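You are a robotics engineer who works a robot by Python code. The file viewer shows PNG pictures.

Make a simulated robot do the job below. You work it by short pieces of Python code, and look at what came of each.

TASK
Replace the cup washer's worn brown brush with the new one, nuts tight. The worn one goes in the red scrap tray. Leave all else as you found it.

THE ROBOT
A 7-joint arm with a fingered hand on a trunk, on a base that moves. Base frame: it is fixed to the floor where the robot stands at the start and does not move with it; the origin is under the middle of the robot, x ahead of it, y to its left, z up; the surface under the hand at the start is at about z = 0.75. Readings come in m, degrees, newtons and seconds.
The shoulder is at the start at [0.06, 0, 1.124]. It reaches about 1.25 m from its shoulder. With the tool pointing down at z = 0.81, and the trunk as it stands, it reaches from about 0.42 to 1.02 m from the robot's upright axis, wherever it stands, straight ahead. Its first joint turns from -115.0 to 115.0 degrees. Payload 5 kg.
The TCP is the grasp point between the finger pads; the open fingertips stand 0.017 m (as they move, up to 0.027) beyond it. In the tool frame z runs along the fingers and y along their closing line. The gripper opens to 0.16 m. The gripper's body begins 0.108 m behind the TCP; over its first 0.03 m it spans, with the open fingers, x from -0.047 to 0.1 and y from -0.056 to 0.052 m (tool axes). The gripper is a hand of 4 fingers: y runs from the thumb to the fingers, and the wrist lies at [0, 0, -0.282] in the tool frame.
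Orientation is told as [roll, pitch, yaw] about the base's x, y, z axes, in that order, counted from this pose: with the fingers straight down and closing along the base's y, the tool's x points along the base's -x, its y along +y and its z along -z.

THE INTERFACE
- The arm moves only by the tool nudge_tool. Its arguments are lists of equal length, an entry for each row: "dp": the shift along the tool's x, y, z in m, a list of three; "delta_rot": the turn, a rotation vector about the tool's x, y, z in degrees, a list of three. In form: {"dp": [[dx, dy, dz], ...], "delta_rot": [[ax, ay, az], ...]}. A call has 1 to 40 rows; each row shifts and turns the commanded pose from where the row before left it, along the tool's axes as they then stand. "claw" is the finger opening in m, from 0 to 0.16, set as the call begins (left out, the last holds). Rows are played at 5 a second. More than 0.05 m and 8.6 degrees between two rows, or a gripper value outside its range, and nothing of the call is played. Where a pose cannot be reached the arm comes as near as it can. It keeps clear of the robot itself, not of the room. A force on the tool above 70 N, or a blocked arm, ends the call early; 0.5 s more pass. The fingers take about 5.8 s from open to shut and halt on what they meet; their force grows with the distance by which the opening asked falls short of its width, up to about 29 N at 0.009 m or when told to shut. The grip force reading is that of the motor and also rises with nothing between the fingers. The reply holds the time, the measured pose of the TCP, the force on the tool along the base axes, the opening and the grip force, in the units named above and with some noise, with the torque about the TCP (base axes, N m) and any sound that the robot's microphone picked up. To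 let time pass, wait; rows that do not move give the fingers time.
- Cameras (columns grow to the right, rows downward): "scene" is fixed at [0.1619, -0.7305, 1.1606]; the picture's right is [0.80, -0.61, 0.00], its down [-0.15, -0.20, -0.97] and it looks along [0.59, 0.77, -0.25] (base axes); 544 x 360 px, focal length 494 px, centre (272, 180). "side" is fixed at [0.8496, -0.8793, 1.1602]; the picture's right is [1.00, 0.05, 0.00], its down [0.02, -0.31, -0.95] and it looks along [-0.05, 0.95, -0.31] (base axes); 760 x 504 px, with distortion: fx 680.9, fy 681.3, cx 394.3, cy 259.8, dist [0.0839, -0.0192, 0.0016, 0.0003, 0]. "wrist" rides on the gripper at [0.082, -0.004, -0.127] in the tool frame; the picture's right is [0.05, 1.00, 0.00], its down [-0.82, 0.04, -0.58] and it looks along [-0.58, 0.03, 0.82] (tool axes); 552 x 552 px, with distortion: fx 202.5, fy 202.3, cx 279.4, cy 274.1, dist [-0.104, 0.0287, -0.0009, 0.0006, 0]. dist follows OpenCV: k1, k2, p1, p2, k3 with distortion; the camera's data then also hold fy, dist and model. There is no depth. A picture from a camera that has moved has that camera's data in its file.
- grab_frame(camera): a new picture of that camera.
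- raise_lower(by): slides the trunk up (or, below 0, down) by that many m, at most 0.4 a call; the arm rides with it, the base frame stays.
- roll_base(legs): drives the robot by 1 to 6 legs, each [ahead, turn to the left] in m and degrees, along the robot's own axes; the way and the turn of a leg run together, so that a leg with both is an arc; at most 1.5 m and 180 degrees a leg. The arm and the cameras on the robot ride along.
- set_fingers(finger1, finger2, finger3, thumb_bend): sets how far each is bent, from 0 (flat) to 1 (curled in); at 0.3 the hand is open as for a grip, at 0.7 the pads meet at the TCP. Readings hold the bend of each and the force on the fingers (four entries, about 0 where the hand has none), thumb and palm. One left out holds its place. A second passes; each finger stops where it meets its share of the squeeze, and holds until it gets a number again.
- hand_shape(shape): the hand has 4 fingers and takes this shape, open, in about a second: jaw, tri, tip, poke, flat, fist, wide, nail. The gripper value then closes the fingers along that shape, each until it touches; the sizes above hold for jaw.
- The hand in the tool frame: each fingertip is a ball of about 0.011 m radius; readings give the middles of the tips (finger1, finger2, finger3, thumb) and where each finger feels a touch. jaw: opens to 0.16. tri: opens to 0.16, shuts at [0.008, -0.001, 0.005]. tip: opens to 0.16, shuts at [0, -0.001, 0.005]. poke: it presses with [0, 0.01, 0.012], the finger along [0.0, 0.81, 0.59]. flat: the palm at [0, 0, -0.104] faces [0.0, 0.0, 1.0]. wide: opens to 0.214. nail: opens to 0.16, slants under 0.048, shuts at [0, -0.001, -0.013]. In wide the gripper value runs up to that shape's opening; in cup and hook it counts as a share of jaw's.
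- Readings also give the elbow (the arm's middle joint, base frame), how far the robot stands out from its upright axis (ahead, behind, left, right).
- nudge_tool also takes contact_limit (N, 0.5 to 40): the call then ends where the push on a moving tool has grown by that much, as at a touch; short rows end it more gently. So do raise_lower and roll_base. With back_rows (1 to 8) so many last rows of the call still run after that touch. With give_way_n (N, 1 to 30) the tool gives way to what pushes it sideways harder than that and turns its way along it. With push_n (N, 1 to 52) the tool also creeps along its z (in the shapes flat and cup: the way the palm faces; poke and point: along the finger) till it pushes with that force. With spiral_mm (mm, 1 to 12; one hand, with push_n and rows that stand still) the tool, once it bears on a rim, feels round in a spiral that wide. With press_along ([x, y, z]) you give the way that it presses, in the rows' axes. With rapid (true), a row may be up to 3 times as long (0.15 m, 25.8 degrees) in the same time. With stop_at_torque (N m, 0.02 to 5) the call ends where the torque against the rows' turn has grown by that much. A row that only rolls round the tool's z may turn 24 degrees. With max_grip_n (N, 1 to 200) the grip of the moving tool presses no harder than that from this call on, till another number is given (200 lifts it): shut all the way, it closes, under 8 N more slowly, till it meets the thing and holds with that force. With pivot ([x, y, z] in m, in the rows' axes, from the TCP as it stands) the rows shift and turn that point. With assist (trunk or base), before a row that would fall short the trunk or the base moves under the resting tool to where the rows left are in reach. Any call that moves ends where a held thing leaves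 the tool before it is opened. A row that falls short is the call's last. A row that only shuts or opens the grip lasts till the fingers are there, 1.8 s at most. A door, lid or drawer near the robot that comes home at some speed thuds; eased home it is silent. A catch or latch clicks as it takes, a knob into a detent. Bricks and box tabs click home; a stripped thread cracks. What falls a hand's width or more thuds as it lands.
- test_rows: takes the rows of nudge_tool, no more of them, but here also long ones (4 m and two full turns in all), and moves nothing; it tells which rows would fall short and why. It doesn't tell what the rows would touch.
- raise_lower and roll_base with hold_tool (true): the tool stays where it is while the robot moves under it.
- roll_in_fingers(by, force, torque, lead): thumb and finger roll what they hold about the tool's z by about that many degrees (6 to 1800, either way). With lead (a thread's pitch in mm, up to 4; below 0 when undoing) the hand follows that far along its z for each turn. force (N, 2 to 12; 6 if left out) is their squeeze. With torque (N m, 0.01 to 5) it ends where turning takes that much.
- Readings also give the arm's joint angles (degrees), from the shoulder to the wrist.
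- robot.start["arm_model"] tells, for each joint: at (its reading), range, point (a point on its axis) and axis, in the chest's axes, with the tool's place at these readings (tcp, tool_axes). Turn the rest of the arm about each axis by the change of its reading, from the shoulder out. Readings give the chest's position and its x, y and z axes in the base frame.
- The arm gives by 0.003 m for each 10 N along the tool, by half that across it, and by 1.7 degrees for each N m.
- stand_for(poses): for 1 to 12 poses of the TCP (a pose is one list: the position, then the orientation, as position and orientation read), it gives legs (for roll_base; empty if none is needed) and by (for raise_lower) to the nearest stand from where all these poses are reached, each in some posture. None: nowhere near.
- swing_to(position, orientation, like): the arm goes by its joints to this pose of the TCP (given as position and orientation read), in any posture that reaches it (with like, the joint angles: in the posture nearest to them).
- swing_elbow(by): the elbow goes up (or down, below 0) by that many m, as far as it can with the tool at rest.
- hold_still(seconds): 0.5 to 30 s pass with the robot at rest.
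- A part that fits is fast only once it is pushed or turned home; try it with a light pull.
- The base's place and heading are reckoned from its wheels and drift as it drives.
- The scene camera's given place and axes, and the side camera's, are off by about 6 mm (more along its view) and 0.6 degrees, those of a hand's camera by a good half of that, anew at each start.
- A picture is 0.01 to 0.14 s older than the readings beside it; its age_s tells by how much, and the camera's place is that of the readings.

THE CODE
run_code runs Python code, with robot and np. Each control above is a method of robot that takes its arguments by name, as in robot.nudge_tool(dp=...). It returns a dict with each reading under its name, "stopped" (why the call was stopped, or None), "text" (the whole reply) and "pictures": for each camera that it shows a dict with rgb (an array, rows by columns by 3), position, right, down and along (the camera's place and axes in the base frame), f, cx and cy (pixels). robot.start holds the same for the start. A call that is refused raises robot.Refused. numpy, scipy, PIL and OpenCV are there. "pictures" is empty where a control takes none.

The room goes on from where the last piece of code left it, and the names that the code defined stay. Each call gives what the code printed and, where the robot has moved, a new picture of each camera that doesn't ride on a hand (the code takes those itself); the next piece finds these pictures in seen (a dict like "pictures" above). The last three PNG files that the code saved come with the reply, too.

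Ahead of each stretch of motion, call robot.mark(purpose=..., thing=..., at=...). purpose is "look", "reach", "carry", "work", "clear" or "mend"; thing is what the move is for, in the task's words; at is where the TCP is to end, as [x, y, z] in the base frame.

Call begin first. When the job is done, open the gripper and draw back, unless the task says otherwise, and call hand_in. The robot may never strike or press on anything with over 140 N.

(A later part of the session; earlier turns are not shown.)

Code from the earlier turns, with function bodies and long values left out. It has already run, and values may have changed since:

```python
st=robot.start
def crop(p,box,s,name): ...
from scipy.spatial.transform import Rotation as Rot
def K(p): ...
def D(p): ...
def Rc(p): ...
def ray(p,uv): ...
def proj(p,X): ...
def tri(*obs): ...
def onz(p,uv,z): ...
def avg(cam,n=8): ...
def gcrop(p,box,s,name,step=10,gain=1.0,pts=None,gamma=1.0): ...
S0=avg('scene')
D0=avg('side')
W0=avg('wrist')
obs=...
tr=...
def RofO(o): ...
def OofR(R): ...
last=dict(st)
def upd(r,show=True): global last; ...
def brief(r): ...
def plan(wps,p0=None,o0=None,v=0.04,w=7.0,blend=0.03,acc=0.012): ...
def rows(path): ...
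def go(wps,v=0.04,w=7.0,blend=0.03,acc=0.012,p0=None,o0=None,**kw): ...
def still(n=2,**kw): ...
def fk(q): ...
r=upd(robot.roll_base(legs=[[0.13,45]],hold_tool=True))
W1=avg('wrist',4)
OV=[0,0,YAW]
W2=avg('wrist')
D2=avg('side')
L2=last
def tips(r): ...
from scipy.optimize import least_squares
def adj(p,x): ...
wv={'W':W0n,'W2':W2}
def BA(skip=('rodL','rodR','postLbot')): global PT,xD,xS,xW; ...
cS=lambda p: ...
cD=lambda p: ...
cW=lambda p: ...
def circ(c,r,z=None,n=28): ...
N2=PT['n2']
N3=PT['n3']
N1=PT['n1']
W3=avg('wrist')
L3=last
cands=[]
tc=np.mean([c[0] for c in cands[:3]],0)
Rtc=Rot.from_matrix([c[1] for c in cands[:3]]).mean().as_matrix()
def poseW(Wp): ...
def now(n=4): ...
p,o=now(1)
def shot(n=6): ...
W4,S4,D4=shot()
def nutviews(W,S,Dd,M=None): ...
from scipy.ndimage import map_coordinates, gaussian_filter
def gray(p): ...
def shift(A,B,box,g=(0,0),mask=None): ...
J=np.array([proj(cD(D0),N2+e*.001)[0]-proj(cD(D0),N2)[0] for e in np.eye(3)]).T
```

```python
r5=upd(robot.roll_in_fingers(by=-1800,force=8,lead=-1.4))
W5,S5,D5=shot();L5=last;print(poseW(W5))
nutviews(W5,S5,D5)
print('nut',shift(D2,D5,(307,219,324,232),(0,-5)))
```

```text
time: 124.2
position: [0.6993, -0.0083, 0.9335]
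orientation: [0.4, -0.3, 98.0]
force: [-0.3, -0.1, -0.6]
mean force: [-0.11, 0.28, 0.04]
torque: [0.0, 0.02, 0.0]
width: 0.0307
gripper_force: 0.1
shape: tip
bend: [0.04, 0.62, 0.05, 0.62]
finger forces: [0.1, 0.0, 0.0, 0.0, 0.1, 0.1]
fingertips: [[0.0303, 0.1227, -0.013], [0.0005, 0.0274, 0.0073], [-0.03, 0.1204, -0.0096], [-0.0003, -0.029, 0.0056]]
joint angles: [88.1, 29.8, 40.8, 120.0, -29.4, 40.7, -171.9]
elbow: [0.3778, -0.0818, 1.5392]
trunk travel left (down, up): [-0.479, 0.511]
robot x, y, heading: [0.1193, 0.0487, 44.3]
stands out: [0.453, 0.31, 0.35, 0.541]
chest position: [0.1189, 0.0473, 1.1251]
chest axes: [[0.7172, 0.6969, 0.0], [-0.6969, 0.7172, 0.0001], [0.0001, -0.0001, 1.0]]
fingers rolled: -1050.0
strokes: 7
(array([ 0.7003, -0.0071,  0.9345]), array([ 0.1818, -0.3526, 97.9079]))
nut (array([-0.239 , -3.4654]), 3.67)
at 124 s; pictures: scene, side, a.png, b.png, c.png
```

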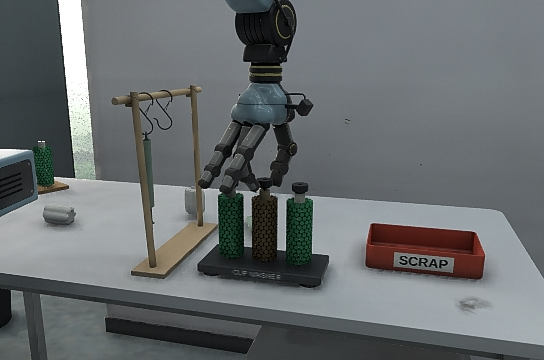

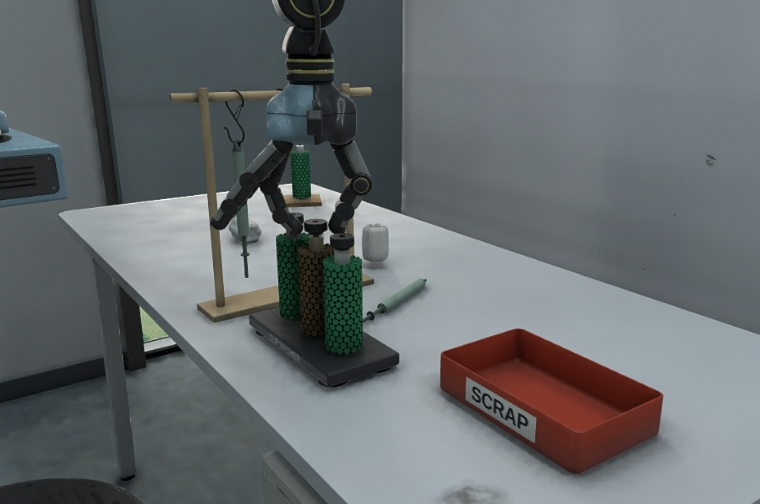

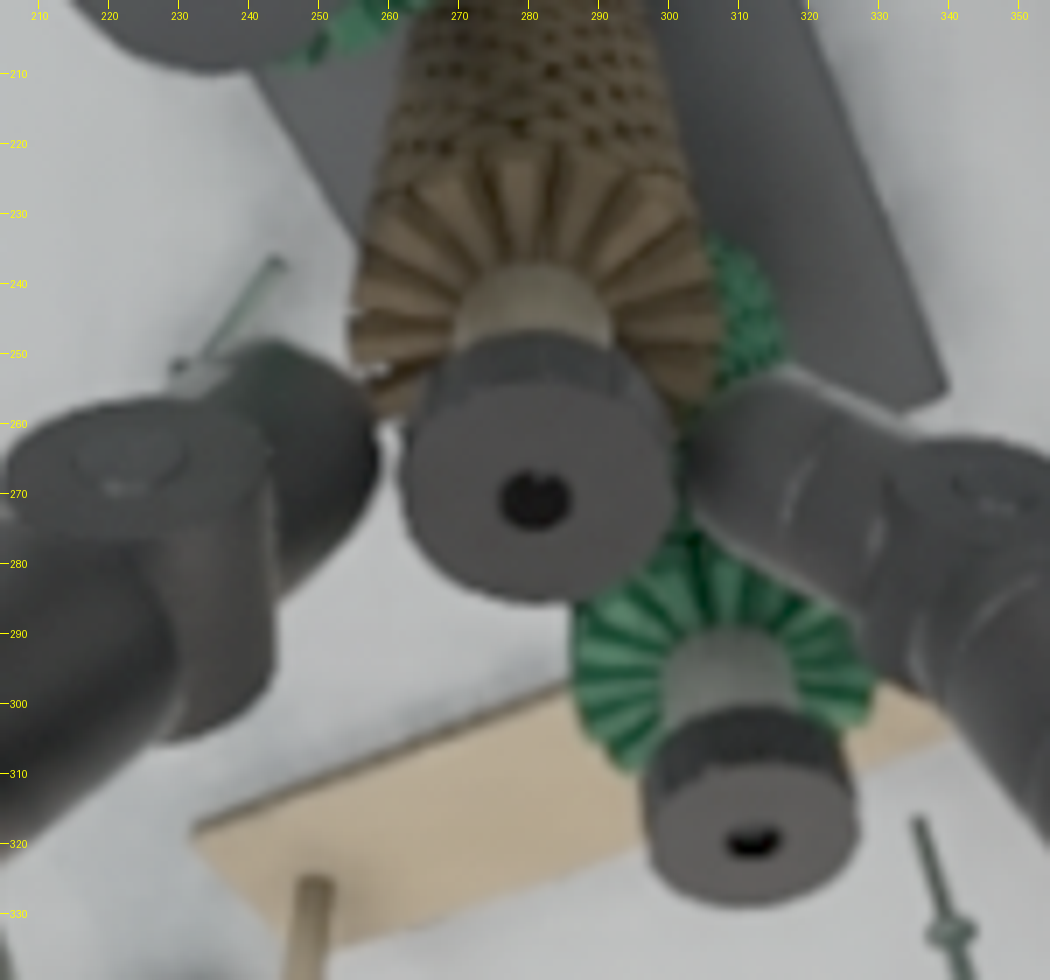

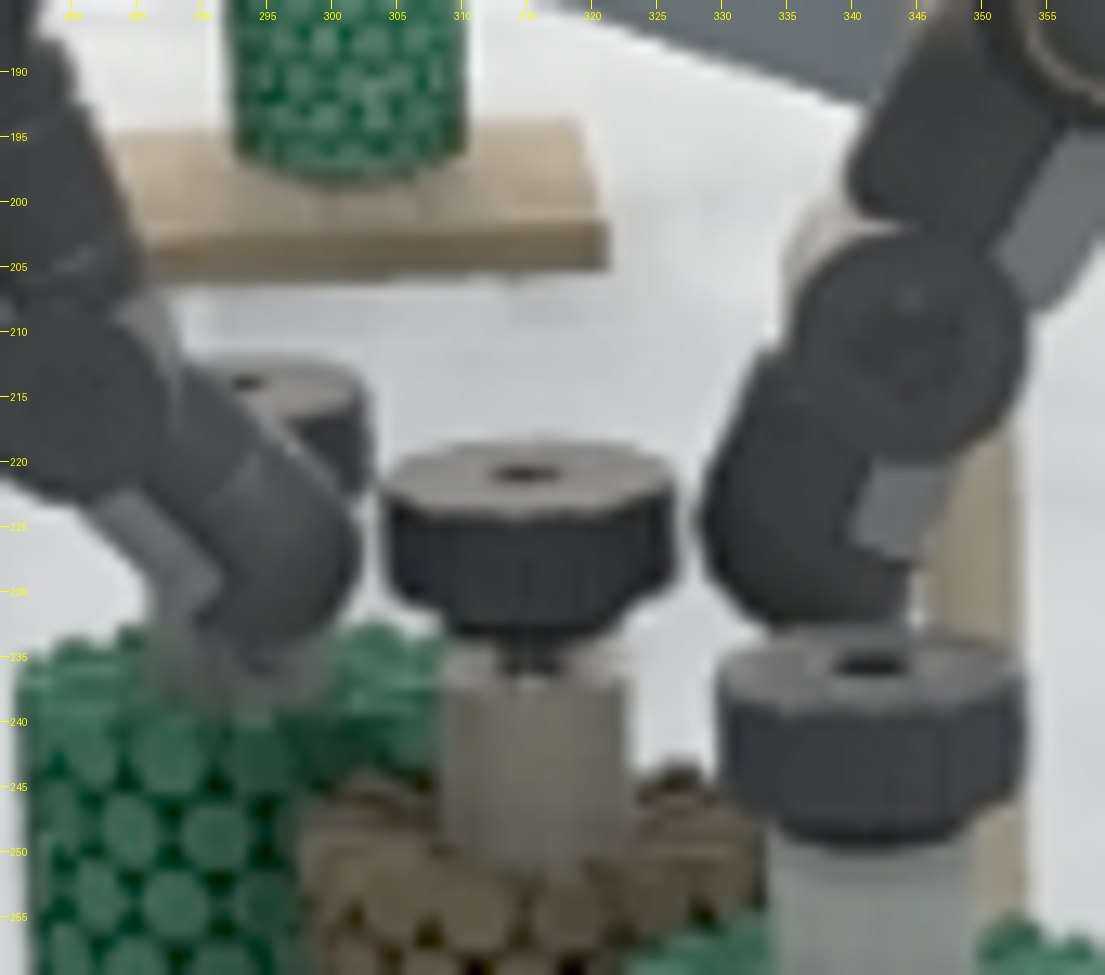

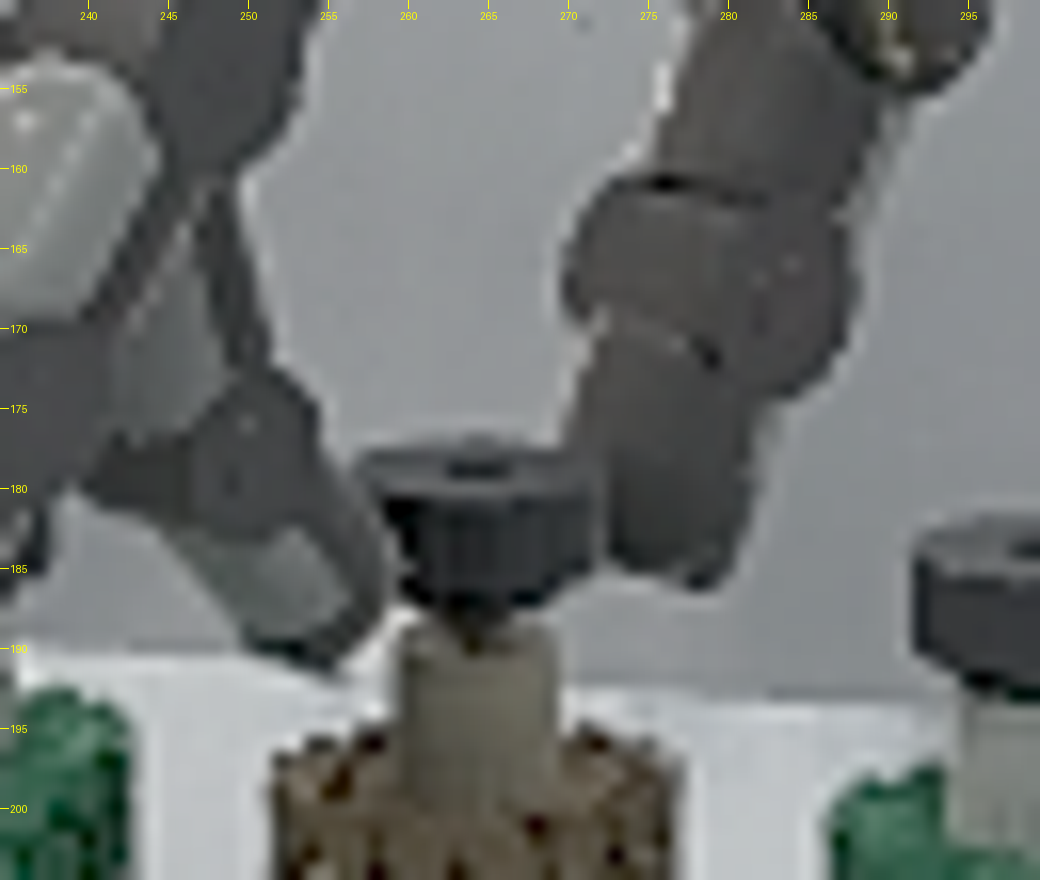

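```python
print(r5['stopped'],[k for k in r5])
n=8
brief(robot.nudge_tool(dp=[[0,0,0]]*n,delta_rot=[[0,0,23]]*n,claw=0.037))
print(now(1))
r6=upd(robot.roll_in_fingers(by=-900,force=8,lead=-1.6)); print(r6['stopped'])
W6,S6,D6=shot();L6=last;print(poseW(W6))
nutviews(W6,S6,D6)
print('nut',shift(D2,D6,(307,219,324,232),(0,-5.7)))
```

```text
None ['stopped', 'text', 'time', 'position', 'orientation', 'force', 'mean force', 'torque', 'width', 'gripper_force', 'shape', 'bend', 'finger forces', 'fingertips', 'joint angles', 'elbow', 'trunk travel left (down, up)', 'robot x, y, heading', 'stands out', 'chest position', 'chest axes', 'fingers rolled', 'strokes', 'pictures']
{'stopped': None, 'time': 126.5, 'position': [0.7005, -0.0086, 0.935], 'orientation': [-0.1, 0.3, -86.1], 'force': [-0.7, -0.1, -0.7], 'torque': [-0.01, -0.04, -0.01], 'width': 0.0344, 'gripper_force': 0.1, 'finger forces': [0.0, 0.1, 0.0, 0.0, 0.0, 0.1], 'joint angles': [50.2, 24.0, -5.3, 120.1, 4.1, 36.3, -18.1]}
  | fingertips: [[0.0301, 0.1241, -0.014], [-0.0004, 0.0282, 0.0071], [-0.03, 0.1251, -0.0149], [0.0001, -0.0319, 0.0046]]
  | joints allow a turn about the tool's z of: [240.0, -200.0]
(array([ 0.699 , -0.0093,  0.9359]), array([ -0.206 ,   0.3459, -86.12  ]))
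time: 135.1
position: [0.6985, -0.0075, 0.9387]
orientation: [0.2, -0.2, 94.1]
force: [0.4, 0.5, 0.3]
torque: [0.0, -0.04, 0.01]
width: 0.0238
gripper_force: 7.6
shape: tip
bend: [0.27, 0.64, 0.27, 0.64]
finger forces: [0.1, 7.1, 0.1, 0.0, 7.2, 0.0]
fingertips: [[0.0309, 0.0942, 0.0044], [-0.0001, 0.0224, 0.0062], [-0.0299, 0.0951, 0.0055], [0.0006, -0.0247, 0.0037]]
touch: [-, [-0.0003, 0.0135, 0.0059], -, [-0.0008, -0.0143, 0.0034]]
joint angles: [90.7, 30.4, 44.3, 119.9, -31.6, 42.1, -165.9]
elbow: [0.3757, -0.0903, 1.5406]
trunk travel left (down, up): [-0.48, 0.51]
robot x, y, heading: [0.1193, 0.0487, 44.3]
stands out: [0.449, 0.31, 0.35, 0.537]
chest position: [0.1189, 0.0472, 1.1253]
chest axes: [[0.7172, 0.6969, 0.0], [-0.6969, 0.7172, 0.0003], [0.0002, -0.0002, 1.0]]
fingers rolled: -180.0
strokes: 2
stopped: it has come off its thread and is still held
it has come off its thread and is still held
(array([ 0.6983, -0.0058,  0.9399]), array([ 0.3093, -0.2148, 94.039 ]))
nut (array([-0.8162, -7.2957]), 5.22)
at 135 s; pictures: scene, side, a.png, b.png, c.png
```

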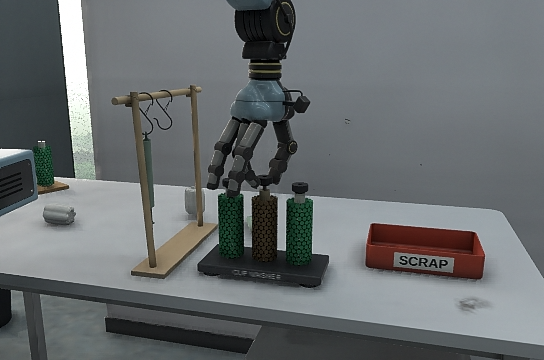

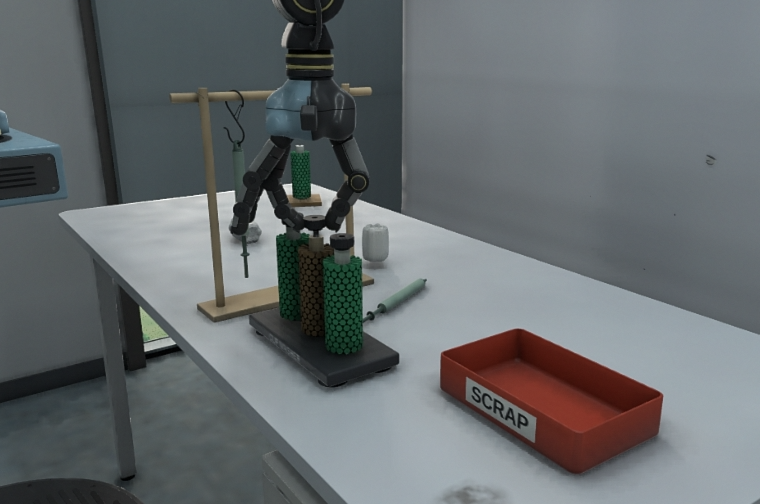

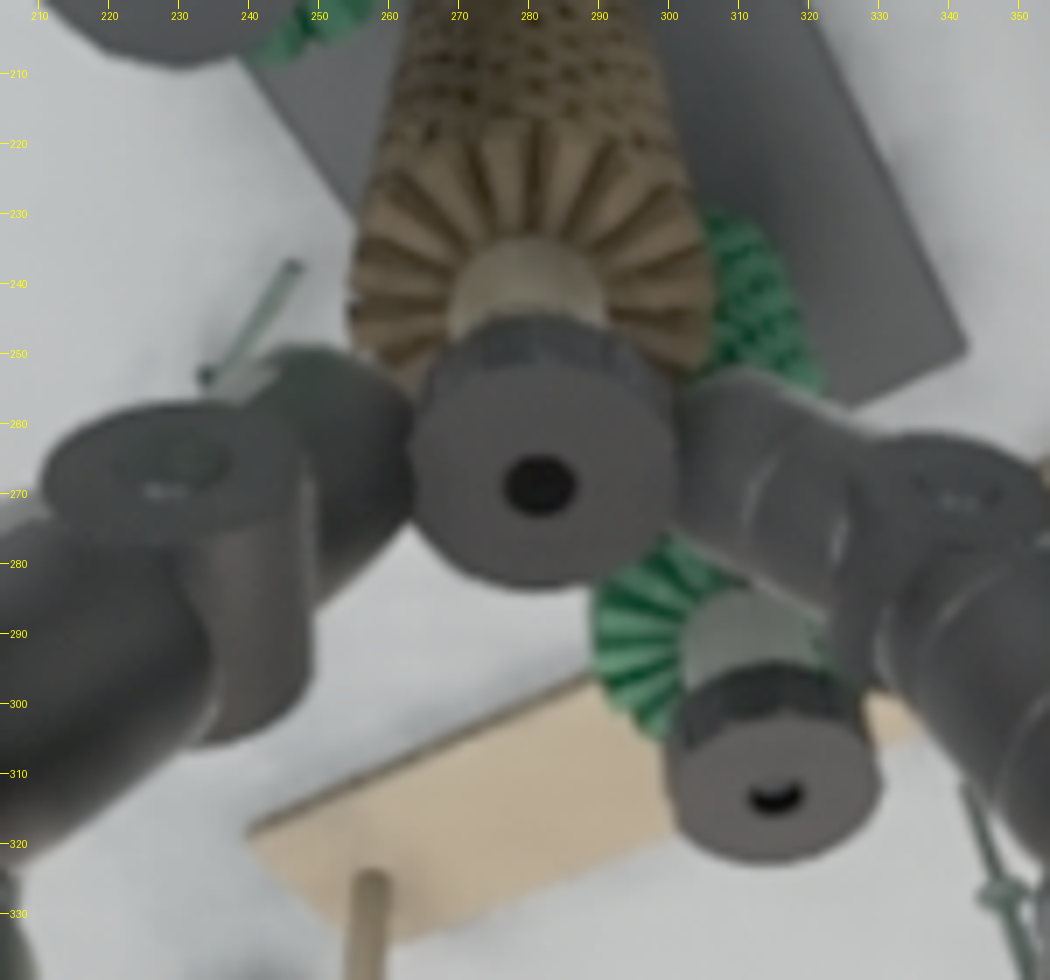

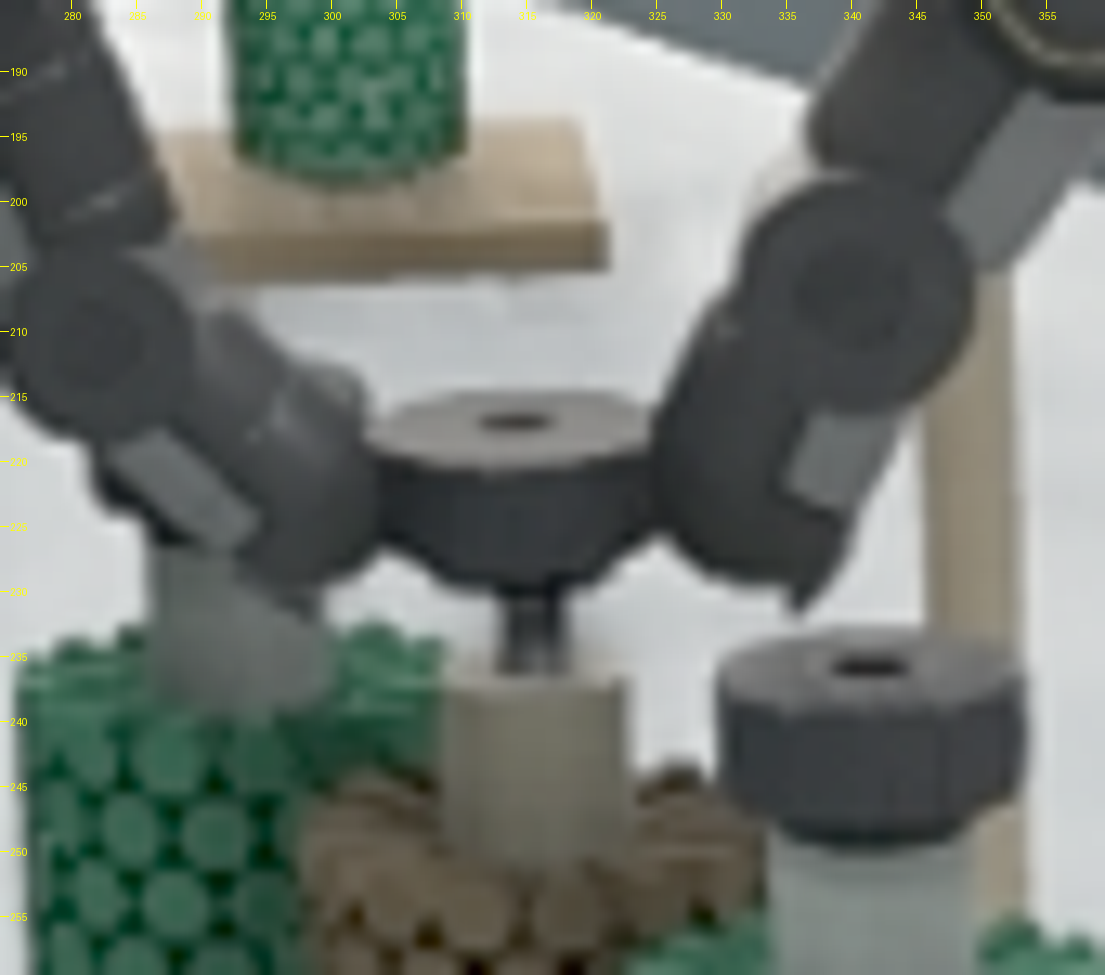

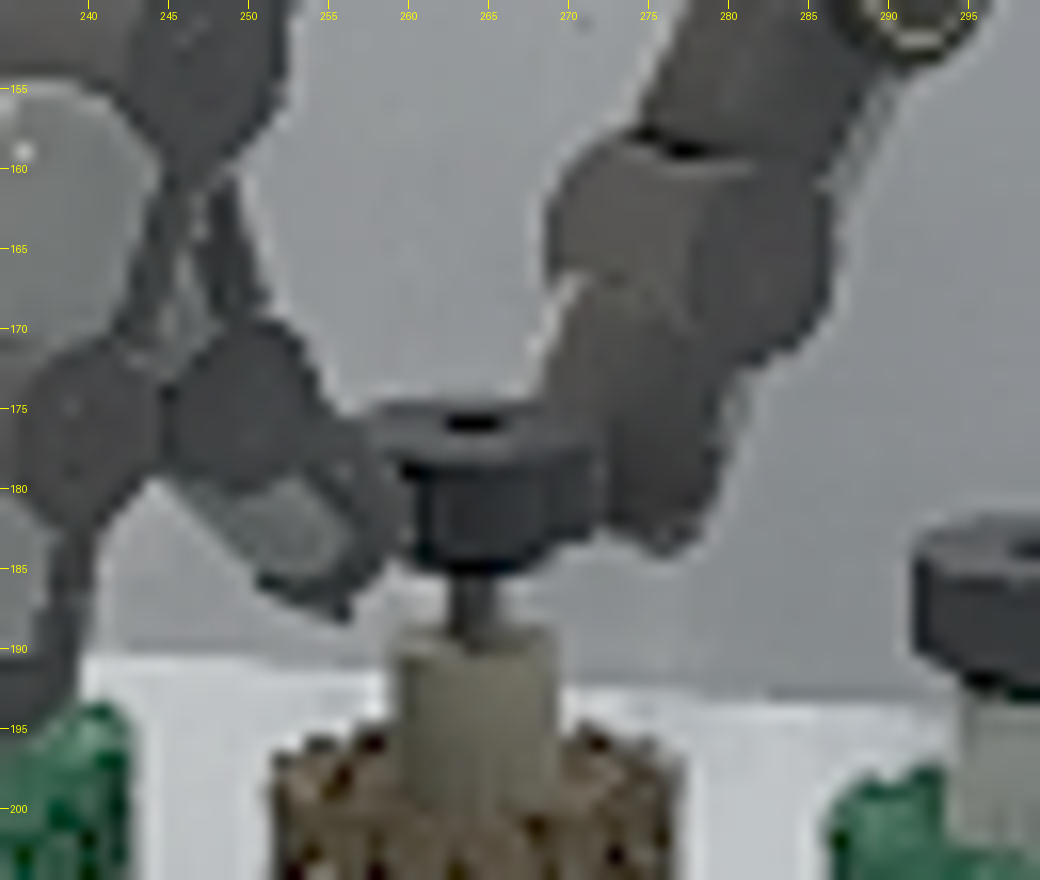

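```python
print('wand',onz(cW(W2),(326,186),.755),onz(cW(W2),(372,167),.76),onz(cW(W2),(472,127),.76))
TR={k:tri((cS(S0),o['S']),(cD(D0),o['D']))[0] for k,o in tr.items()};print(TR, np.mean(list(TR.values()),0))
PARK=np.array([0.884,0.040]);OP=[0,0,-15]
p,o=now(1)
wps=[([p[0],p[1],0.955],o),([p[0],p[1],0.985],[0,0,80]),([0.86,0.034,0.975],[0,0,5]),([*PARK,0.89],OP),([*PARK,0.79],OP)]
pa=plan(wps,p,o,v=0.035,w=8,blend=0.012,acc=0.006)
for q,R in pa: print(q,OofR(R).round(1))
print(robot.test_rows(**rows(pa))['text'])
```

```text
wand [0.7486 0.0554 0.755 ] [0.7809 0.1248 0.76  ] [0.8488 0.2592 0.76  ]
{'t1': array([ 0.865 , -0.1183,  0.8005]), 't2': array([ 0.9717, -0.0373,  0.8014]), 't3': array([ 1.1026, -0.2098,  0.8017]), 't4': array([ 0.9956, -0.293 ,  0.8014])} [ 0.9837 -0.1646  0.8012]
[ 0.6983 -0.0058  0.9399] [ 0.3 -0.2 94. ]
[ 0.6983 -0.0058  0.9451] [ 0.3 -0.2 94. ]
[ 0.6983 -0.0058  0.9545] [ 0.3 -0.2 93.4]
[ 0.6983 -0.0058  0.9649] [ 0.2 -0.1 89.4]
[ 0.6985 -0.0058  0.9764] [ 0.1 -0.1 83.9]
[ 0.7049 -0.0042  0.9841] [ 0.   0.  77.2]
[ 0.7215 -0.0001  0.9836] [ 0.   0.  69.3]
[0.7385 0.0041 0.9825] [ 0.   0.  61.3]
[0.7556 0.0083 0.9815] [ 0.   0.  53.4]
[0.7726 0.0125 0.9804] [ 0.   0.  45.5]
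[0.7897 0.0167 0.9793] [ 0.   0.  37.6]
[0.8067 0.0209 0.9783] [ 0.   0.  29.7]
[0.8238 0.0251 0.9772] [ 0.   0.  21.8]
[0.8408 0.0293 0.9762] [ 0.   0.  13.9]
[0.8572 0.0333 0.9724] [0. 0. 6.]
[0.8682 0.0361 0.9459] [ 0.   0.  -1.9]
[0.8776 0.0384 0.9126] [ 0.   0.  -9.7]
[0.8837 0.0399 0.8789] [  0.   0. -15.]
[0.884  0.04   0.8493] [  0.   0. -15.]
[0.884  0.04   0.8256] [  0.   0. -15.]
[0.884  0.04   0.8078] [  0.   0. -15.]
[0.884  0.04   0.7959] [  0.   0. -15.]
[0.884 0.04  0.79 ] [  0.   0. -15.]
every row is in reach
fingertips at the last pose, as now bent (base frame): [[0.881, 0.138, 0.786], [0.892, 0.062, 0.784], [0.939, 0.124, 0.785], [0.879, 0.017, 0.786]]
at 135 s; pictures: scene, side
```

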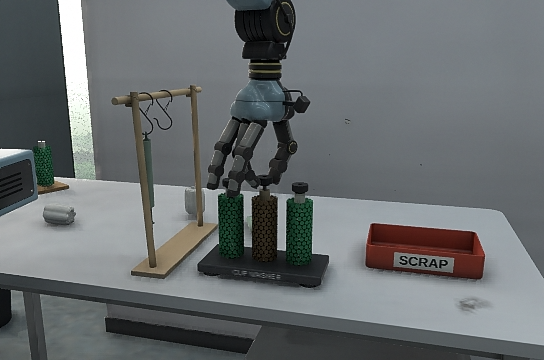

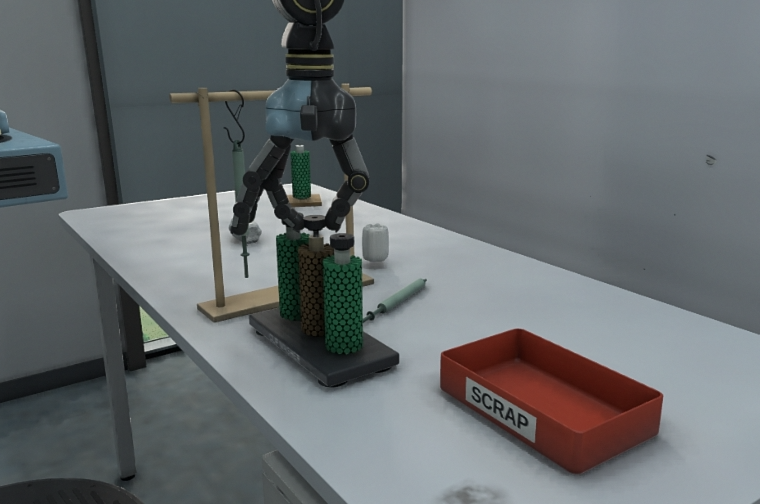

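```python
robot.mark(purpose='carry',thing="nut",at=[*PARK,0.768])
wps[-1]=([*PARK,0.782],OP)
go(wps,p0=p,o0=o,v=0.035,w=8,blend=0.012,acc=0.006)
if last['stopped'] is None and last['gripper_force']>3:
    brief(robot.nudge_tool(dp=[[0,0,0.003]]*2+[[0,0,0.001]]*13,delta_rot=[[0,0,0]]*15,contact_limit=2.5))
W7,S7,D7=shot();L7=last;print(poseW(W7))
def around(cam,X,hw,hh,s,name,pts=None,**k):
    u,v=proj(cam,X)[0]; u=int(round(u));v=int(round(v))
    gcrop(cam,(u-hw,v-hh,u+hw,v+hh),s,name,gamma=0.6,step=k.get('step',5),pts=None if pts is None else proj(cam,pts))
gcrop(W7,(205,200,355,340),7,'a.png',gamma=0.6)
around(cD(D7),[*PARK,0.77],55,40,10,'b.png');around(cS(S7),[*PARK,0.77],40,30,13,'c.png')
```

```text
{'stopped': None, 'time': 140.2, 'position': [0.8862, 0.0394, 0.7831], 'orientation': [0.0, -0.3, -14.6], 'force': [-0.3, 0.6, 0.6], 'torque': [0.04, -0.02, 0.0], 'width': 0.023, 'gripper_force': 29.3, 'finger forces': [0.0, 30.2, 0.0, 0.0, 30.3, 0.0], 'joint angles': [57.3, 51.7, 13.3, 92.3, -17.3, 37.8, -66.3]}
  | fingertips: [[0.0294, 0.095, 0.0042], [0.0001, 0.021, 0.0056], [-0.0303, 0.0957, 0.0038], [-0.0002, -0.0229, 0.0033]]
  | touch: [-, [0.0002, 0.0137, 0.0063], -, [0.0004, -0.0146, 0.0045]]
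  | joints allow a turn about the tool's z of: [290.0, -130.0]
{'stopped': "stopped in row 12: the force on the tool changed by as much as was asked; the commanded pose now lies on the row's line, as far along as the tool got", 'time': 143.2, 'position': [0.8848, 0.0395, 0.7689], 'orientation': [0.0, -0.3, -14.6], 'force': [0.4, 0.2, 1.6], 'torque': [-0.02, 0.02, -0.02], 'width': 0.023, 'gripper_force': 29.8, 'finger forces': [0.0, 30.0, 0.0, 0.0, 31.2, 0.1], 'joint angles': [57.0, 52.7, 12.9, 92.2, -17.6, 36.8, -66.0]}
  | fingertips: [[0.0294, 0.095, 0.0042], [0.0001, 0.021, 0.0056], [-0.0303, 0.0957, 0.0038], [-0.0002, -0.0229, 0.0033]]
  | touch: [-, [-0.0003, 0.0148, 0.006], -, [0.0001, -0.0132, 0.004]]
  | joints allow a turn about the tool's z of: [290.0, -140.0]
  | stopped in row 12: the force on the tool changed by as much as was asked; the commanded pose now lies on the row's line, as far along as the tool got
(array([0.886 , 0.0397, 0.7683]), array([ -0.1854,  -0.269 , -14.7322]))
at 143 s; pictures: scene, side, a.png, b.png, c.png
```

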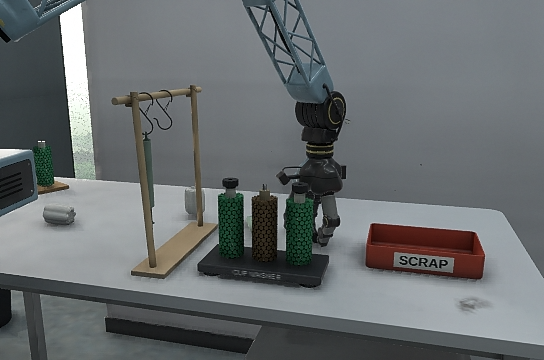

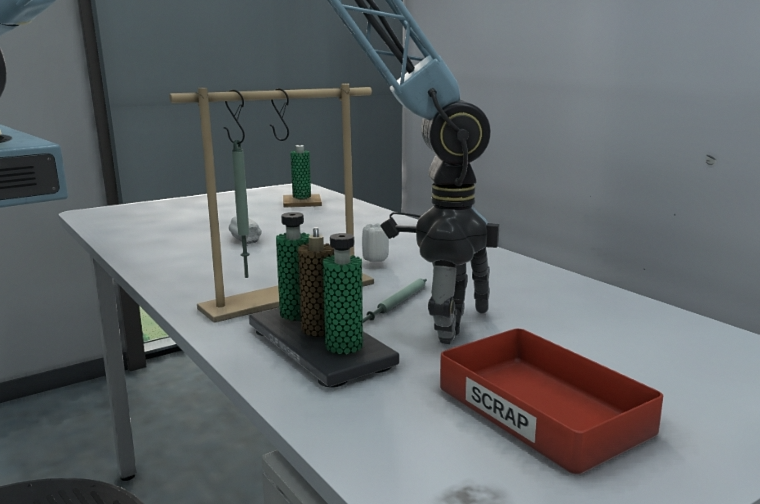

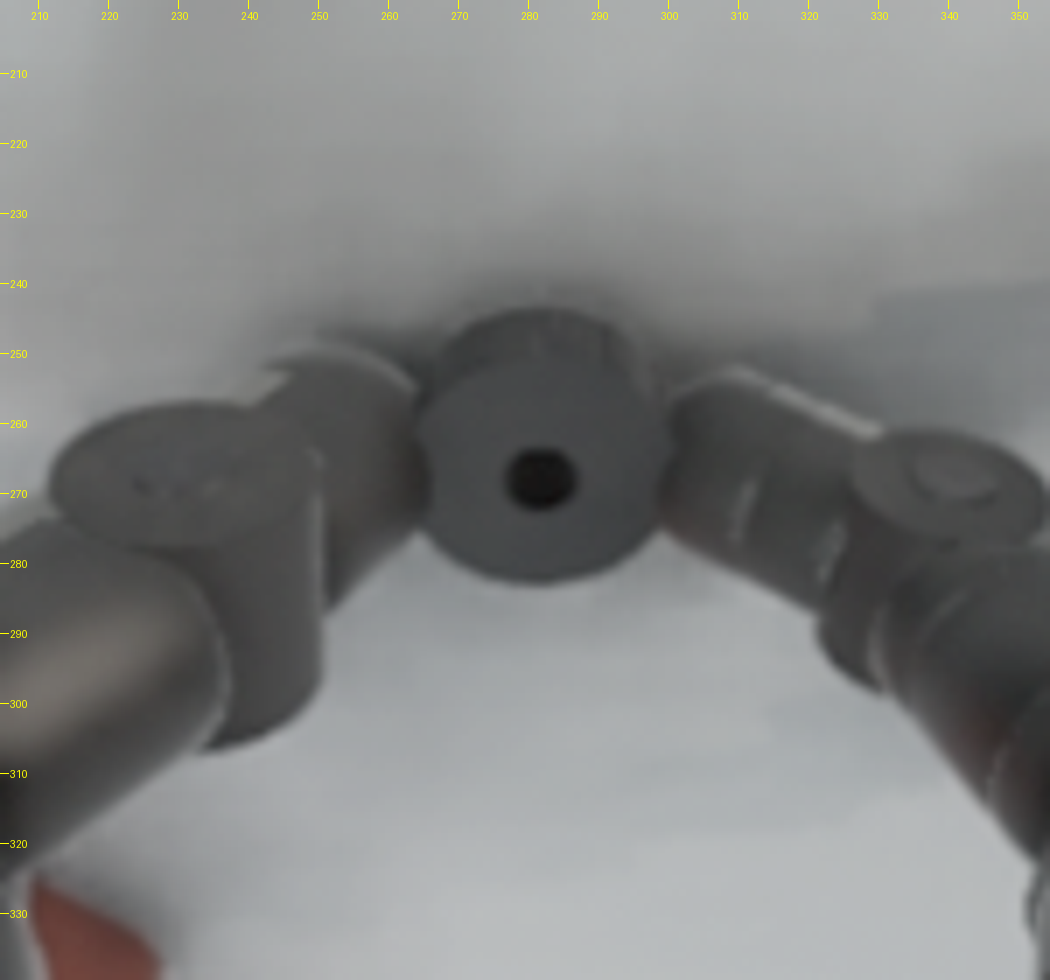

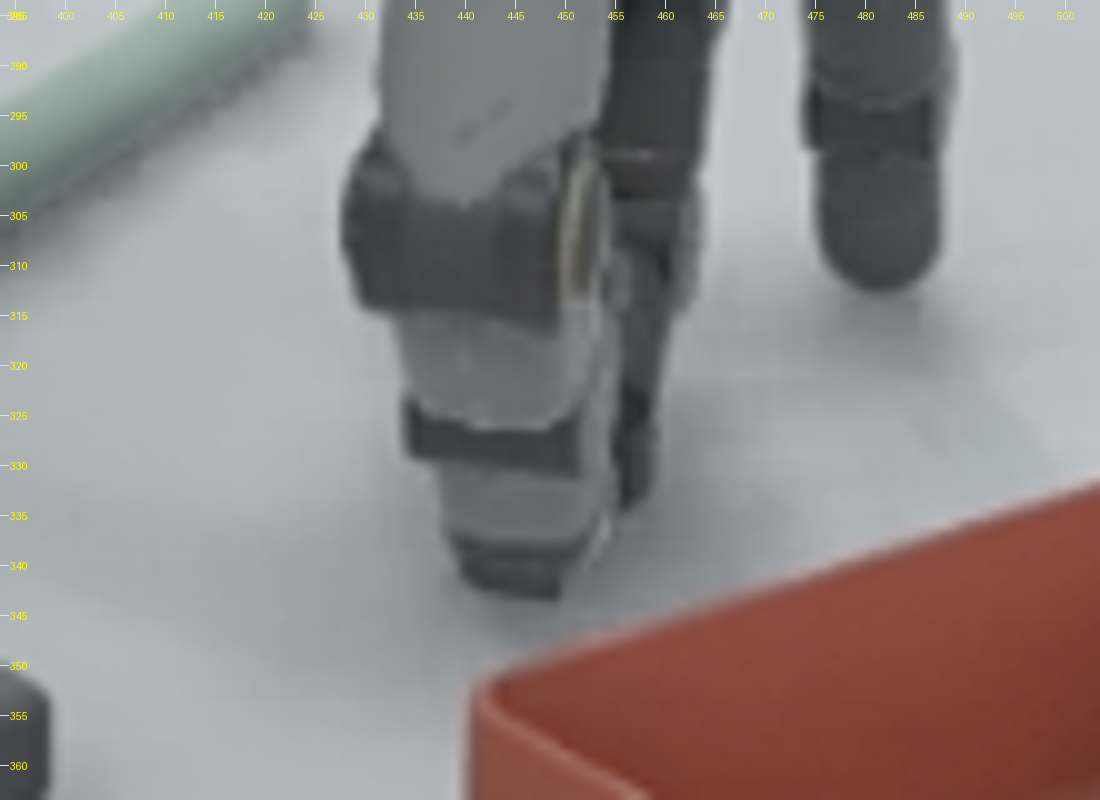

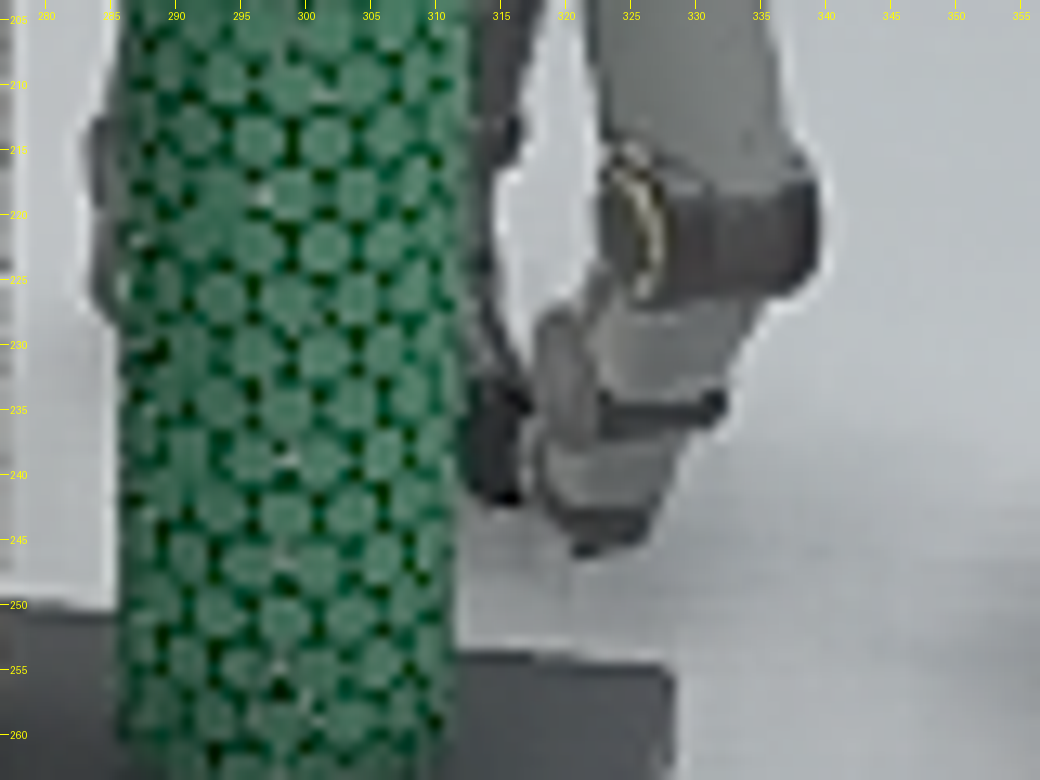

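```python
robot.mark(purpose='clear',thing="nut",at=[*PARK,0.769])
still(3,claw=0.044)
W8,S8,D8=shot();L8=last;print(poseW(W8))
gcrop(W8,(205,200,355,340),7,'a.png',gamma=0.6)
around(cD(D8),[*N2[:2],0.92],25,22,22,'b.png');around(cS(S8),[*N2[:2],0.92],20,16,26,'c.png')
```

```text
{'stopped': None, 'time': 146.0, 'position': [0.885, 0.0394, 0.7694], 'orientation': [0.1, -0.3, -14.6], 'force': [0.4, -0.7, 1.8], 'torque': [0.06, 0.02, -0.04], 'width': 0.0449, 'gripper_force': 0.1, 'finger forces': [0.1, 1.9, 0.0, 0.1, 0.0, 0.0], 'joint angles': [57.1, 52.7, 13.0, 92.2, -17.5, 36.8, -66.1]}
  | mean force: [-0.2, -0.15, 1.15]
  | fingertips: [[0.0303, 0.1249, -0.0148], [-0.0002, 0.0328, 0.0069], [-0.0298, 0.1232, -0.0145], [-0.0002, -0.0342, 0.0031]]
  | touch: [-, [0.0032, 0.032, 0.0199], -, -]
  | joints allow a turn about the tool's z of: [290.0, -140.0]
(array([0.8861, 0.0397, 0.7689]), array([ -0.0776,  -0.2915, -14.7411]))
at 146 s; pictures: scene, side, a.png, b.png, c.png
```

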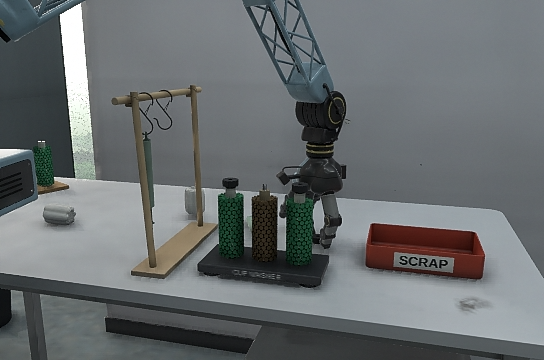

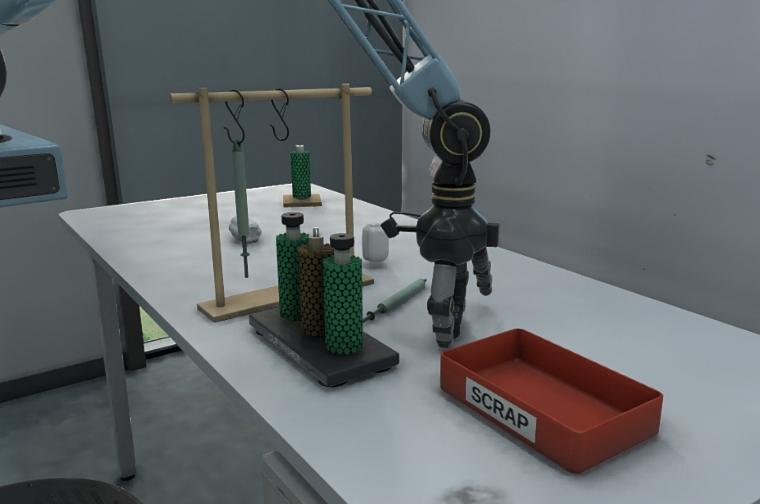

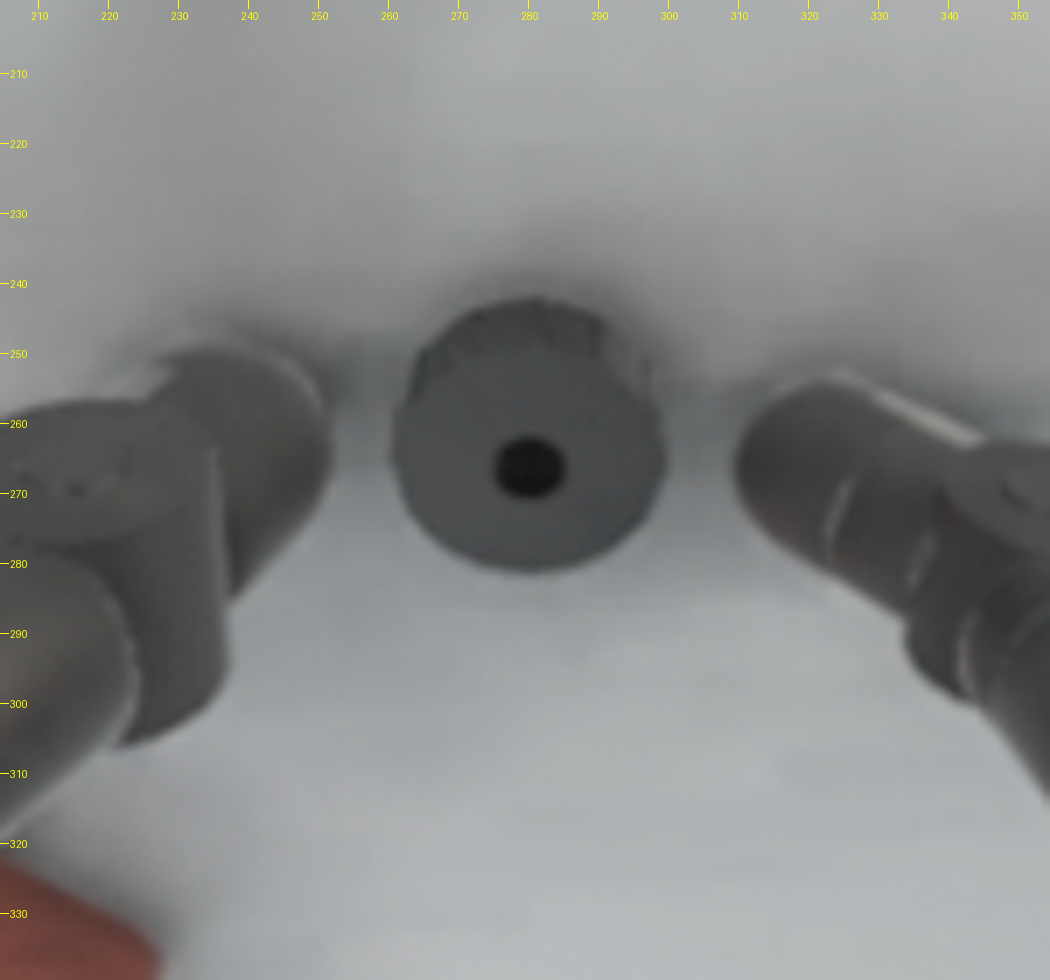

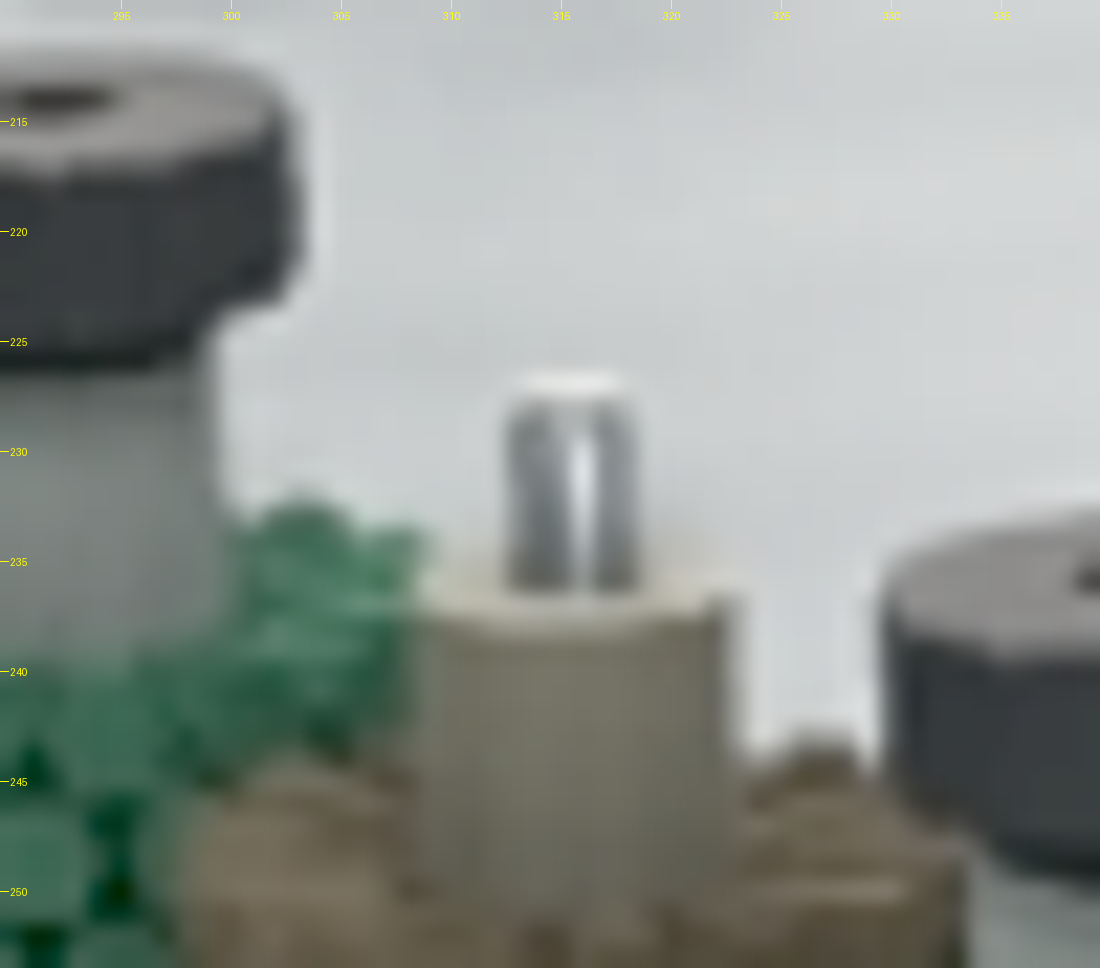

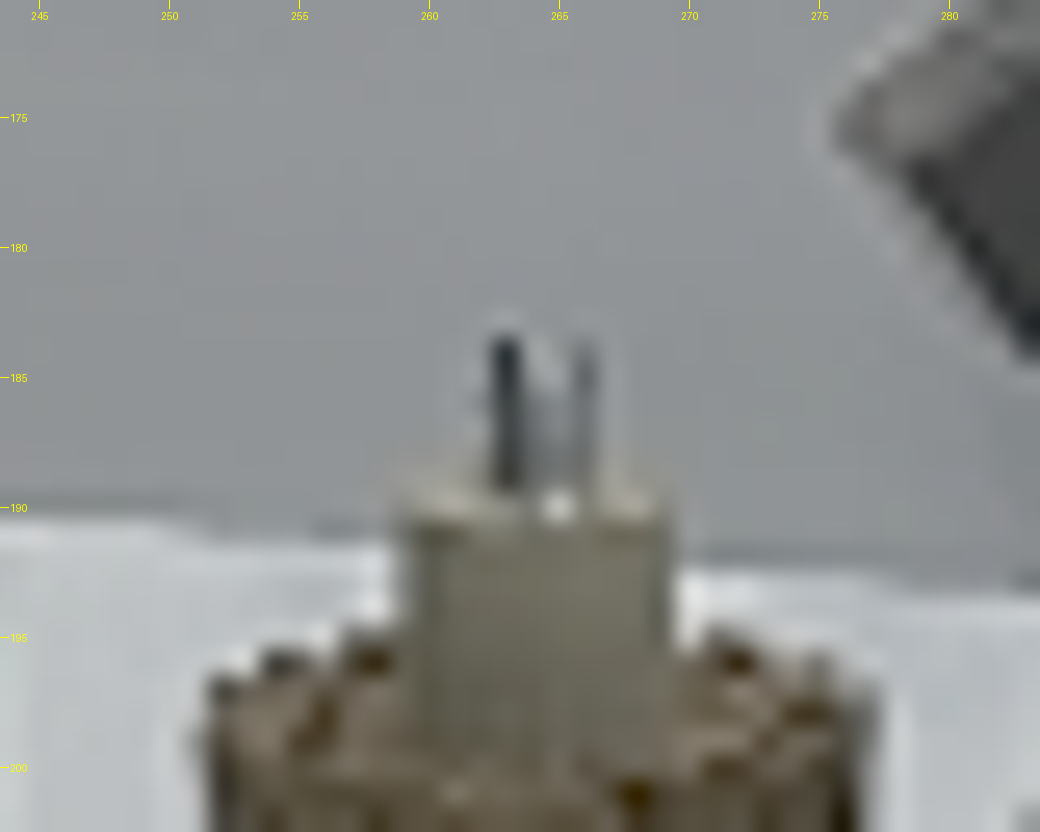

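```python
NUTP=onz(cW(W8),(280.1,266.4),0.766);print('nut at',NUTP)
POST=np.array([0.7001,-0.0068])
robot.mark(purpose='reach',thing="worn brown brush",at=[*POST,0.87])
p=np.array([0.8855,0.0396,0.7688]);o=[0,-0.2,-14.7]
go([([p[0],p[1],0.86],[0,0,-20]),([0.85,0.03,0.975],[0,0,-35]),([*POST,0.975],OV)],p0=p,o0=o,blend=0.025)
brief(robot.hand_shape(shape='jaw'))
W9=avg('wrist');L9=last;print(poseW(W9))
M=np.vstack([circ(N2,.025,.897),circ(N2,.004,.9274,10),circ(N1,.015),circ(N3,.015),circ(NUTP,.015)])
gcrop(W9,(140,110,440,340),4,'a.png',gamma=0.6,pts=proj(cW(W9),M))
```

```text
nut at [0.8855 0.0396 0.766 ]
{'stopped': None, 'time': 148.7, 'position': [0.6993, -0.0052, 0.9747], 'orientation': [0.3, 0.0, -52.7], 'force': [0.4, 0.1, 0.2], 'torque': [-0.01, 0.01, 0.0], 'width': 0.0432, 'gripper_force': 0.1, 'finger forces': [0.0, 0.0, 0.0, 0.0, 0.1, 0.0], 'joint angles': [60.5, 20.3, 7.3, 119.3, -3.6, 40.4, -43.9]}
  | fingertips: [[0.0303, 0.1249, -0.0148], [0.0002, 0.0323, 0.0068], [-0.0298, 0.1232, -0.0145], [-0.0002, -0.0342, 0.0031]]
  | joints allow a turn about the tool's z of: [280.0, -170.0]
{'stopped': None, 'time': 149.6, 'position': [0.699, -0.0032, 0.9751], 'orientation': [0.1, 0.1, -52.6], 'force': [-0.4, 0.5, 1.1], 'torque': [0.02, -0.02, 0.01], 'width': 0.1599, 'gripper_force': 0.0, 'finger forces': [0.1, 0.0, 0.0, 0.0, 0.0, 0.0], 'joint angles': [60.4, 20.4, 7.3, 119.1, -3.7, 40.6, -43.9]}
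  | fingertips: [[0.0298, 0.092, 0.006], [0.0, 0.089, 0.0068], [-0.0307, 0.0914, 0.0053], [0.0, -0.0904, 0.0052]]
(array([ 0.6998, -0.0047,  0.9747]), array([  0.106 ,   0.0102, -52.6774]))
at 150 s; pictures: scene, side, a.png
```

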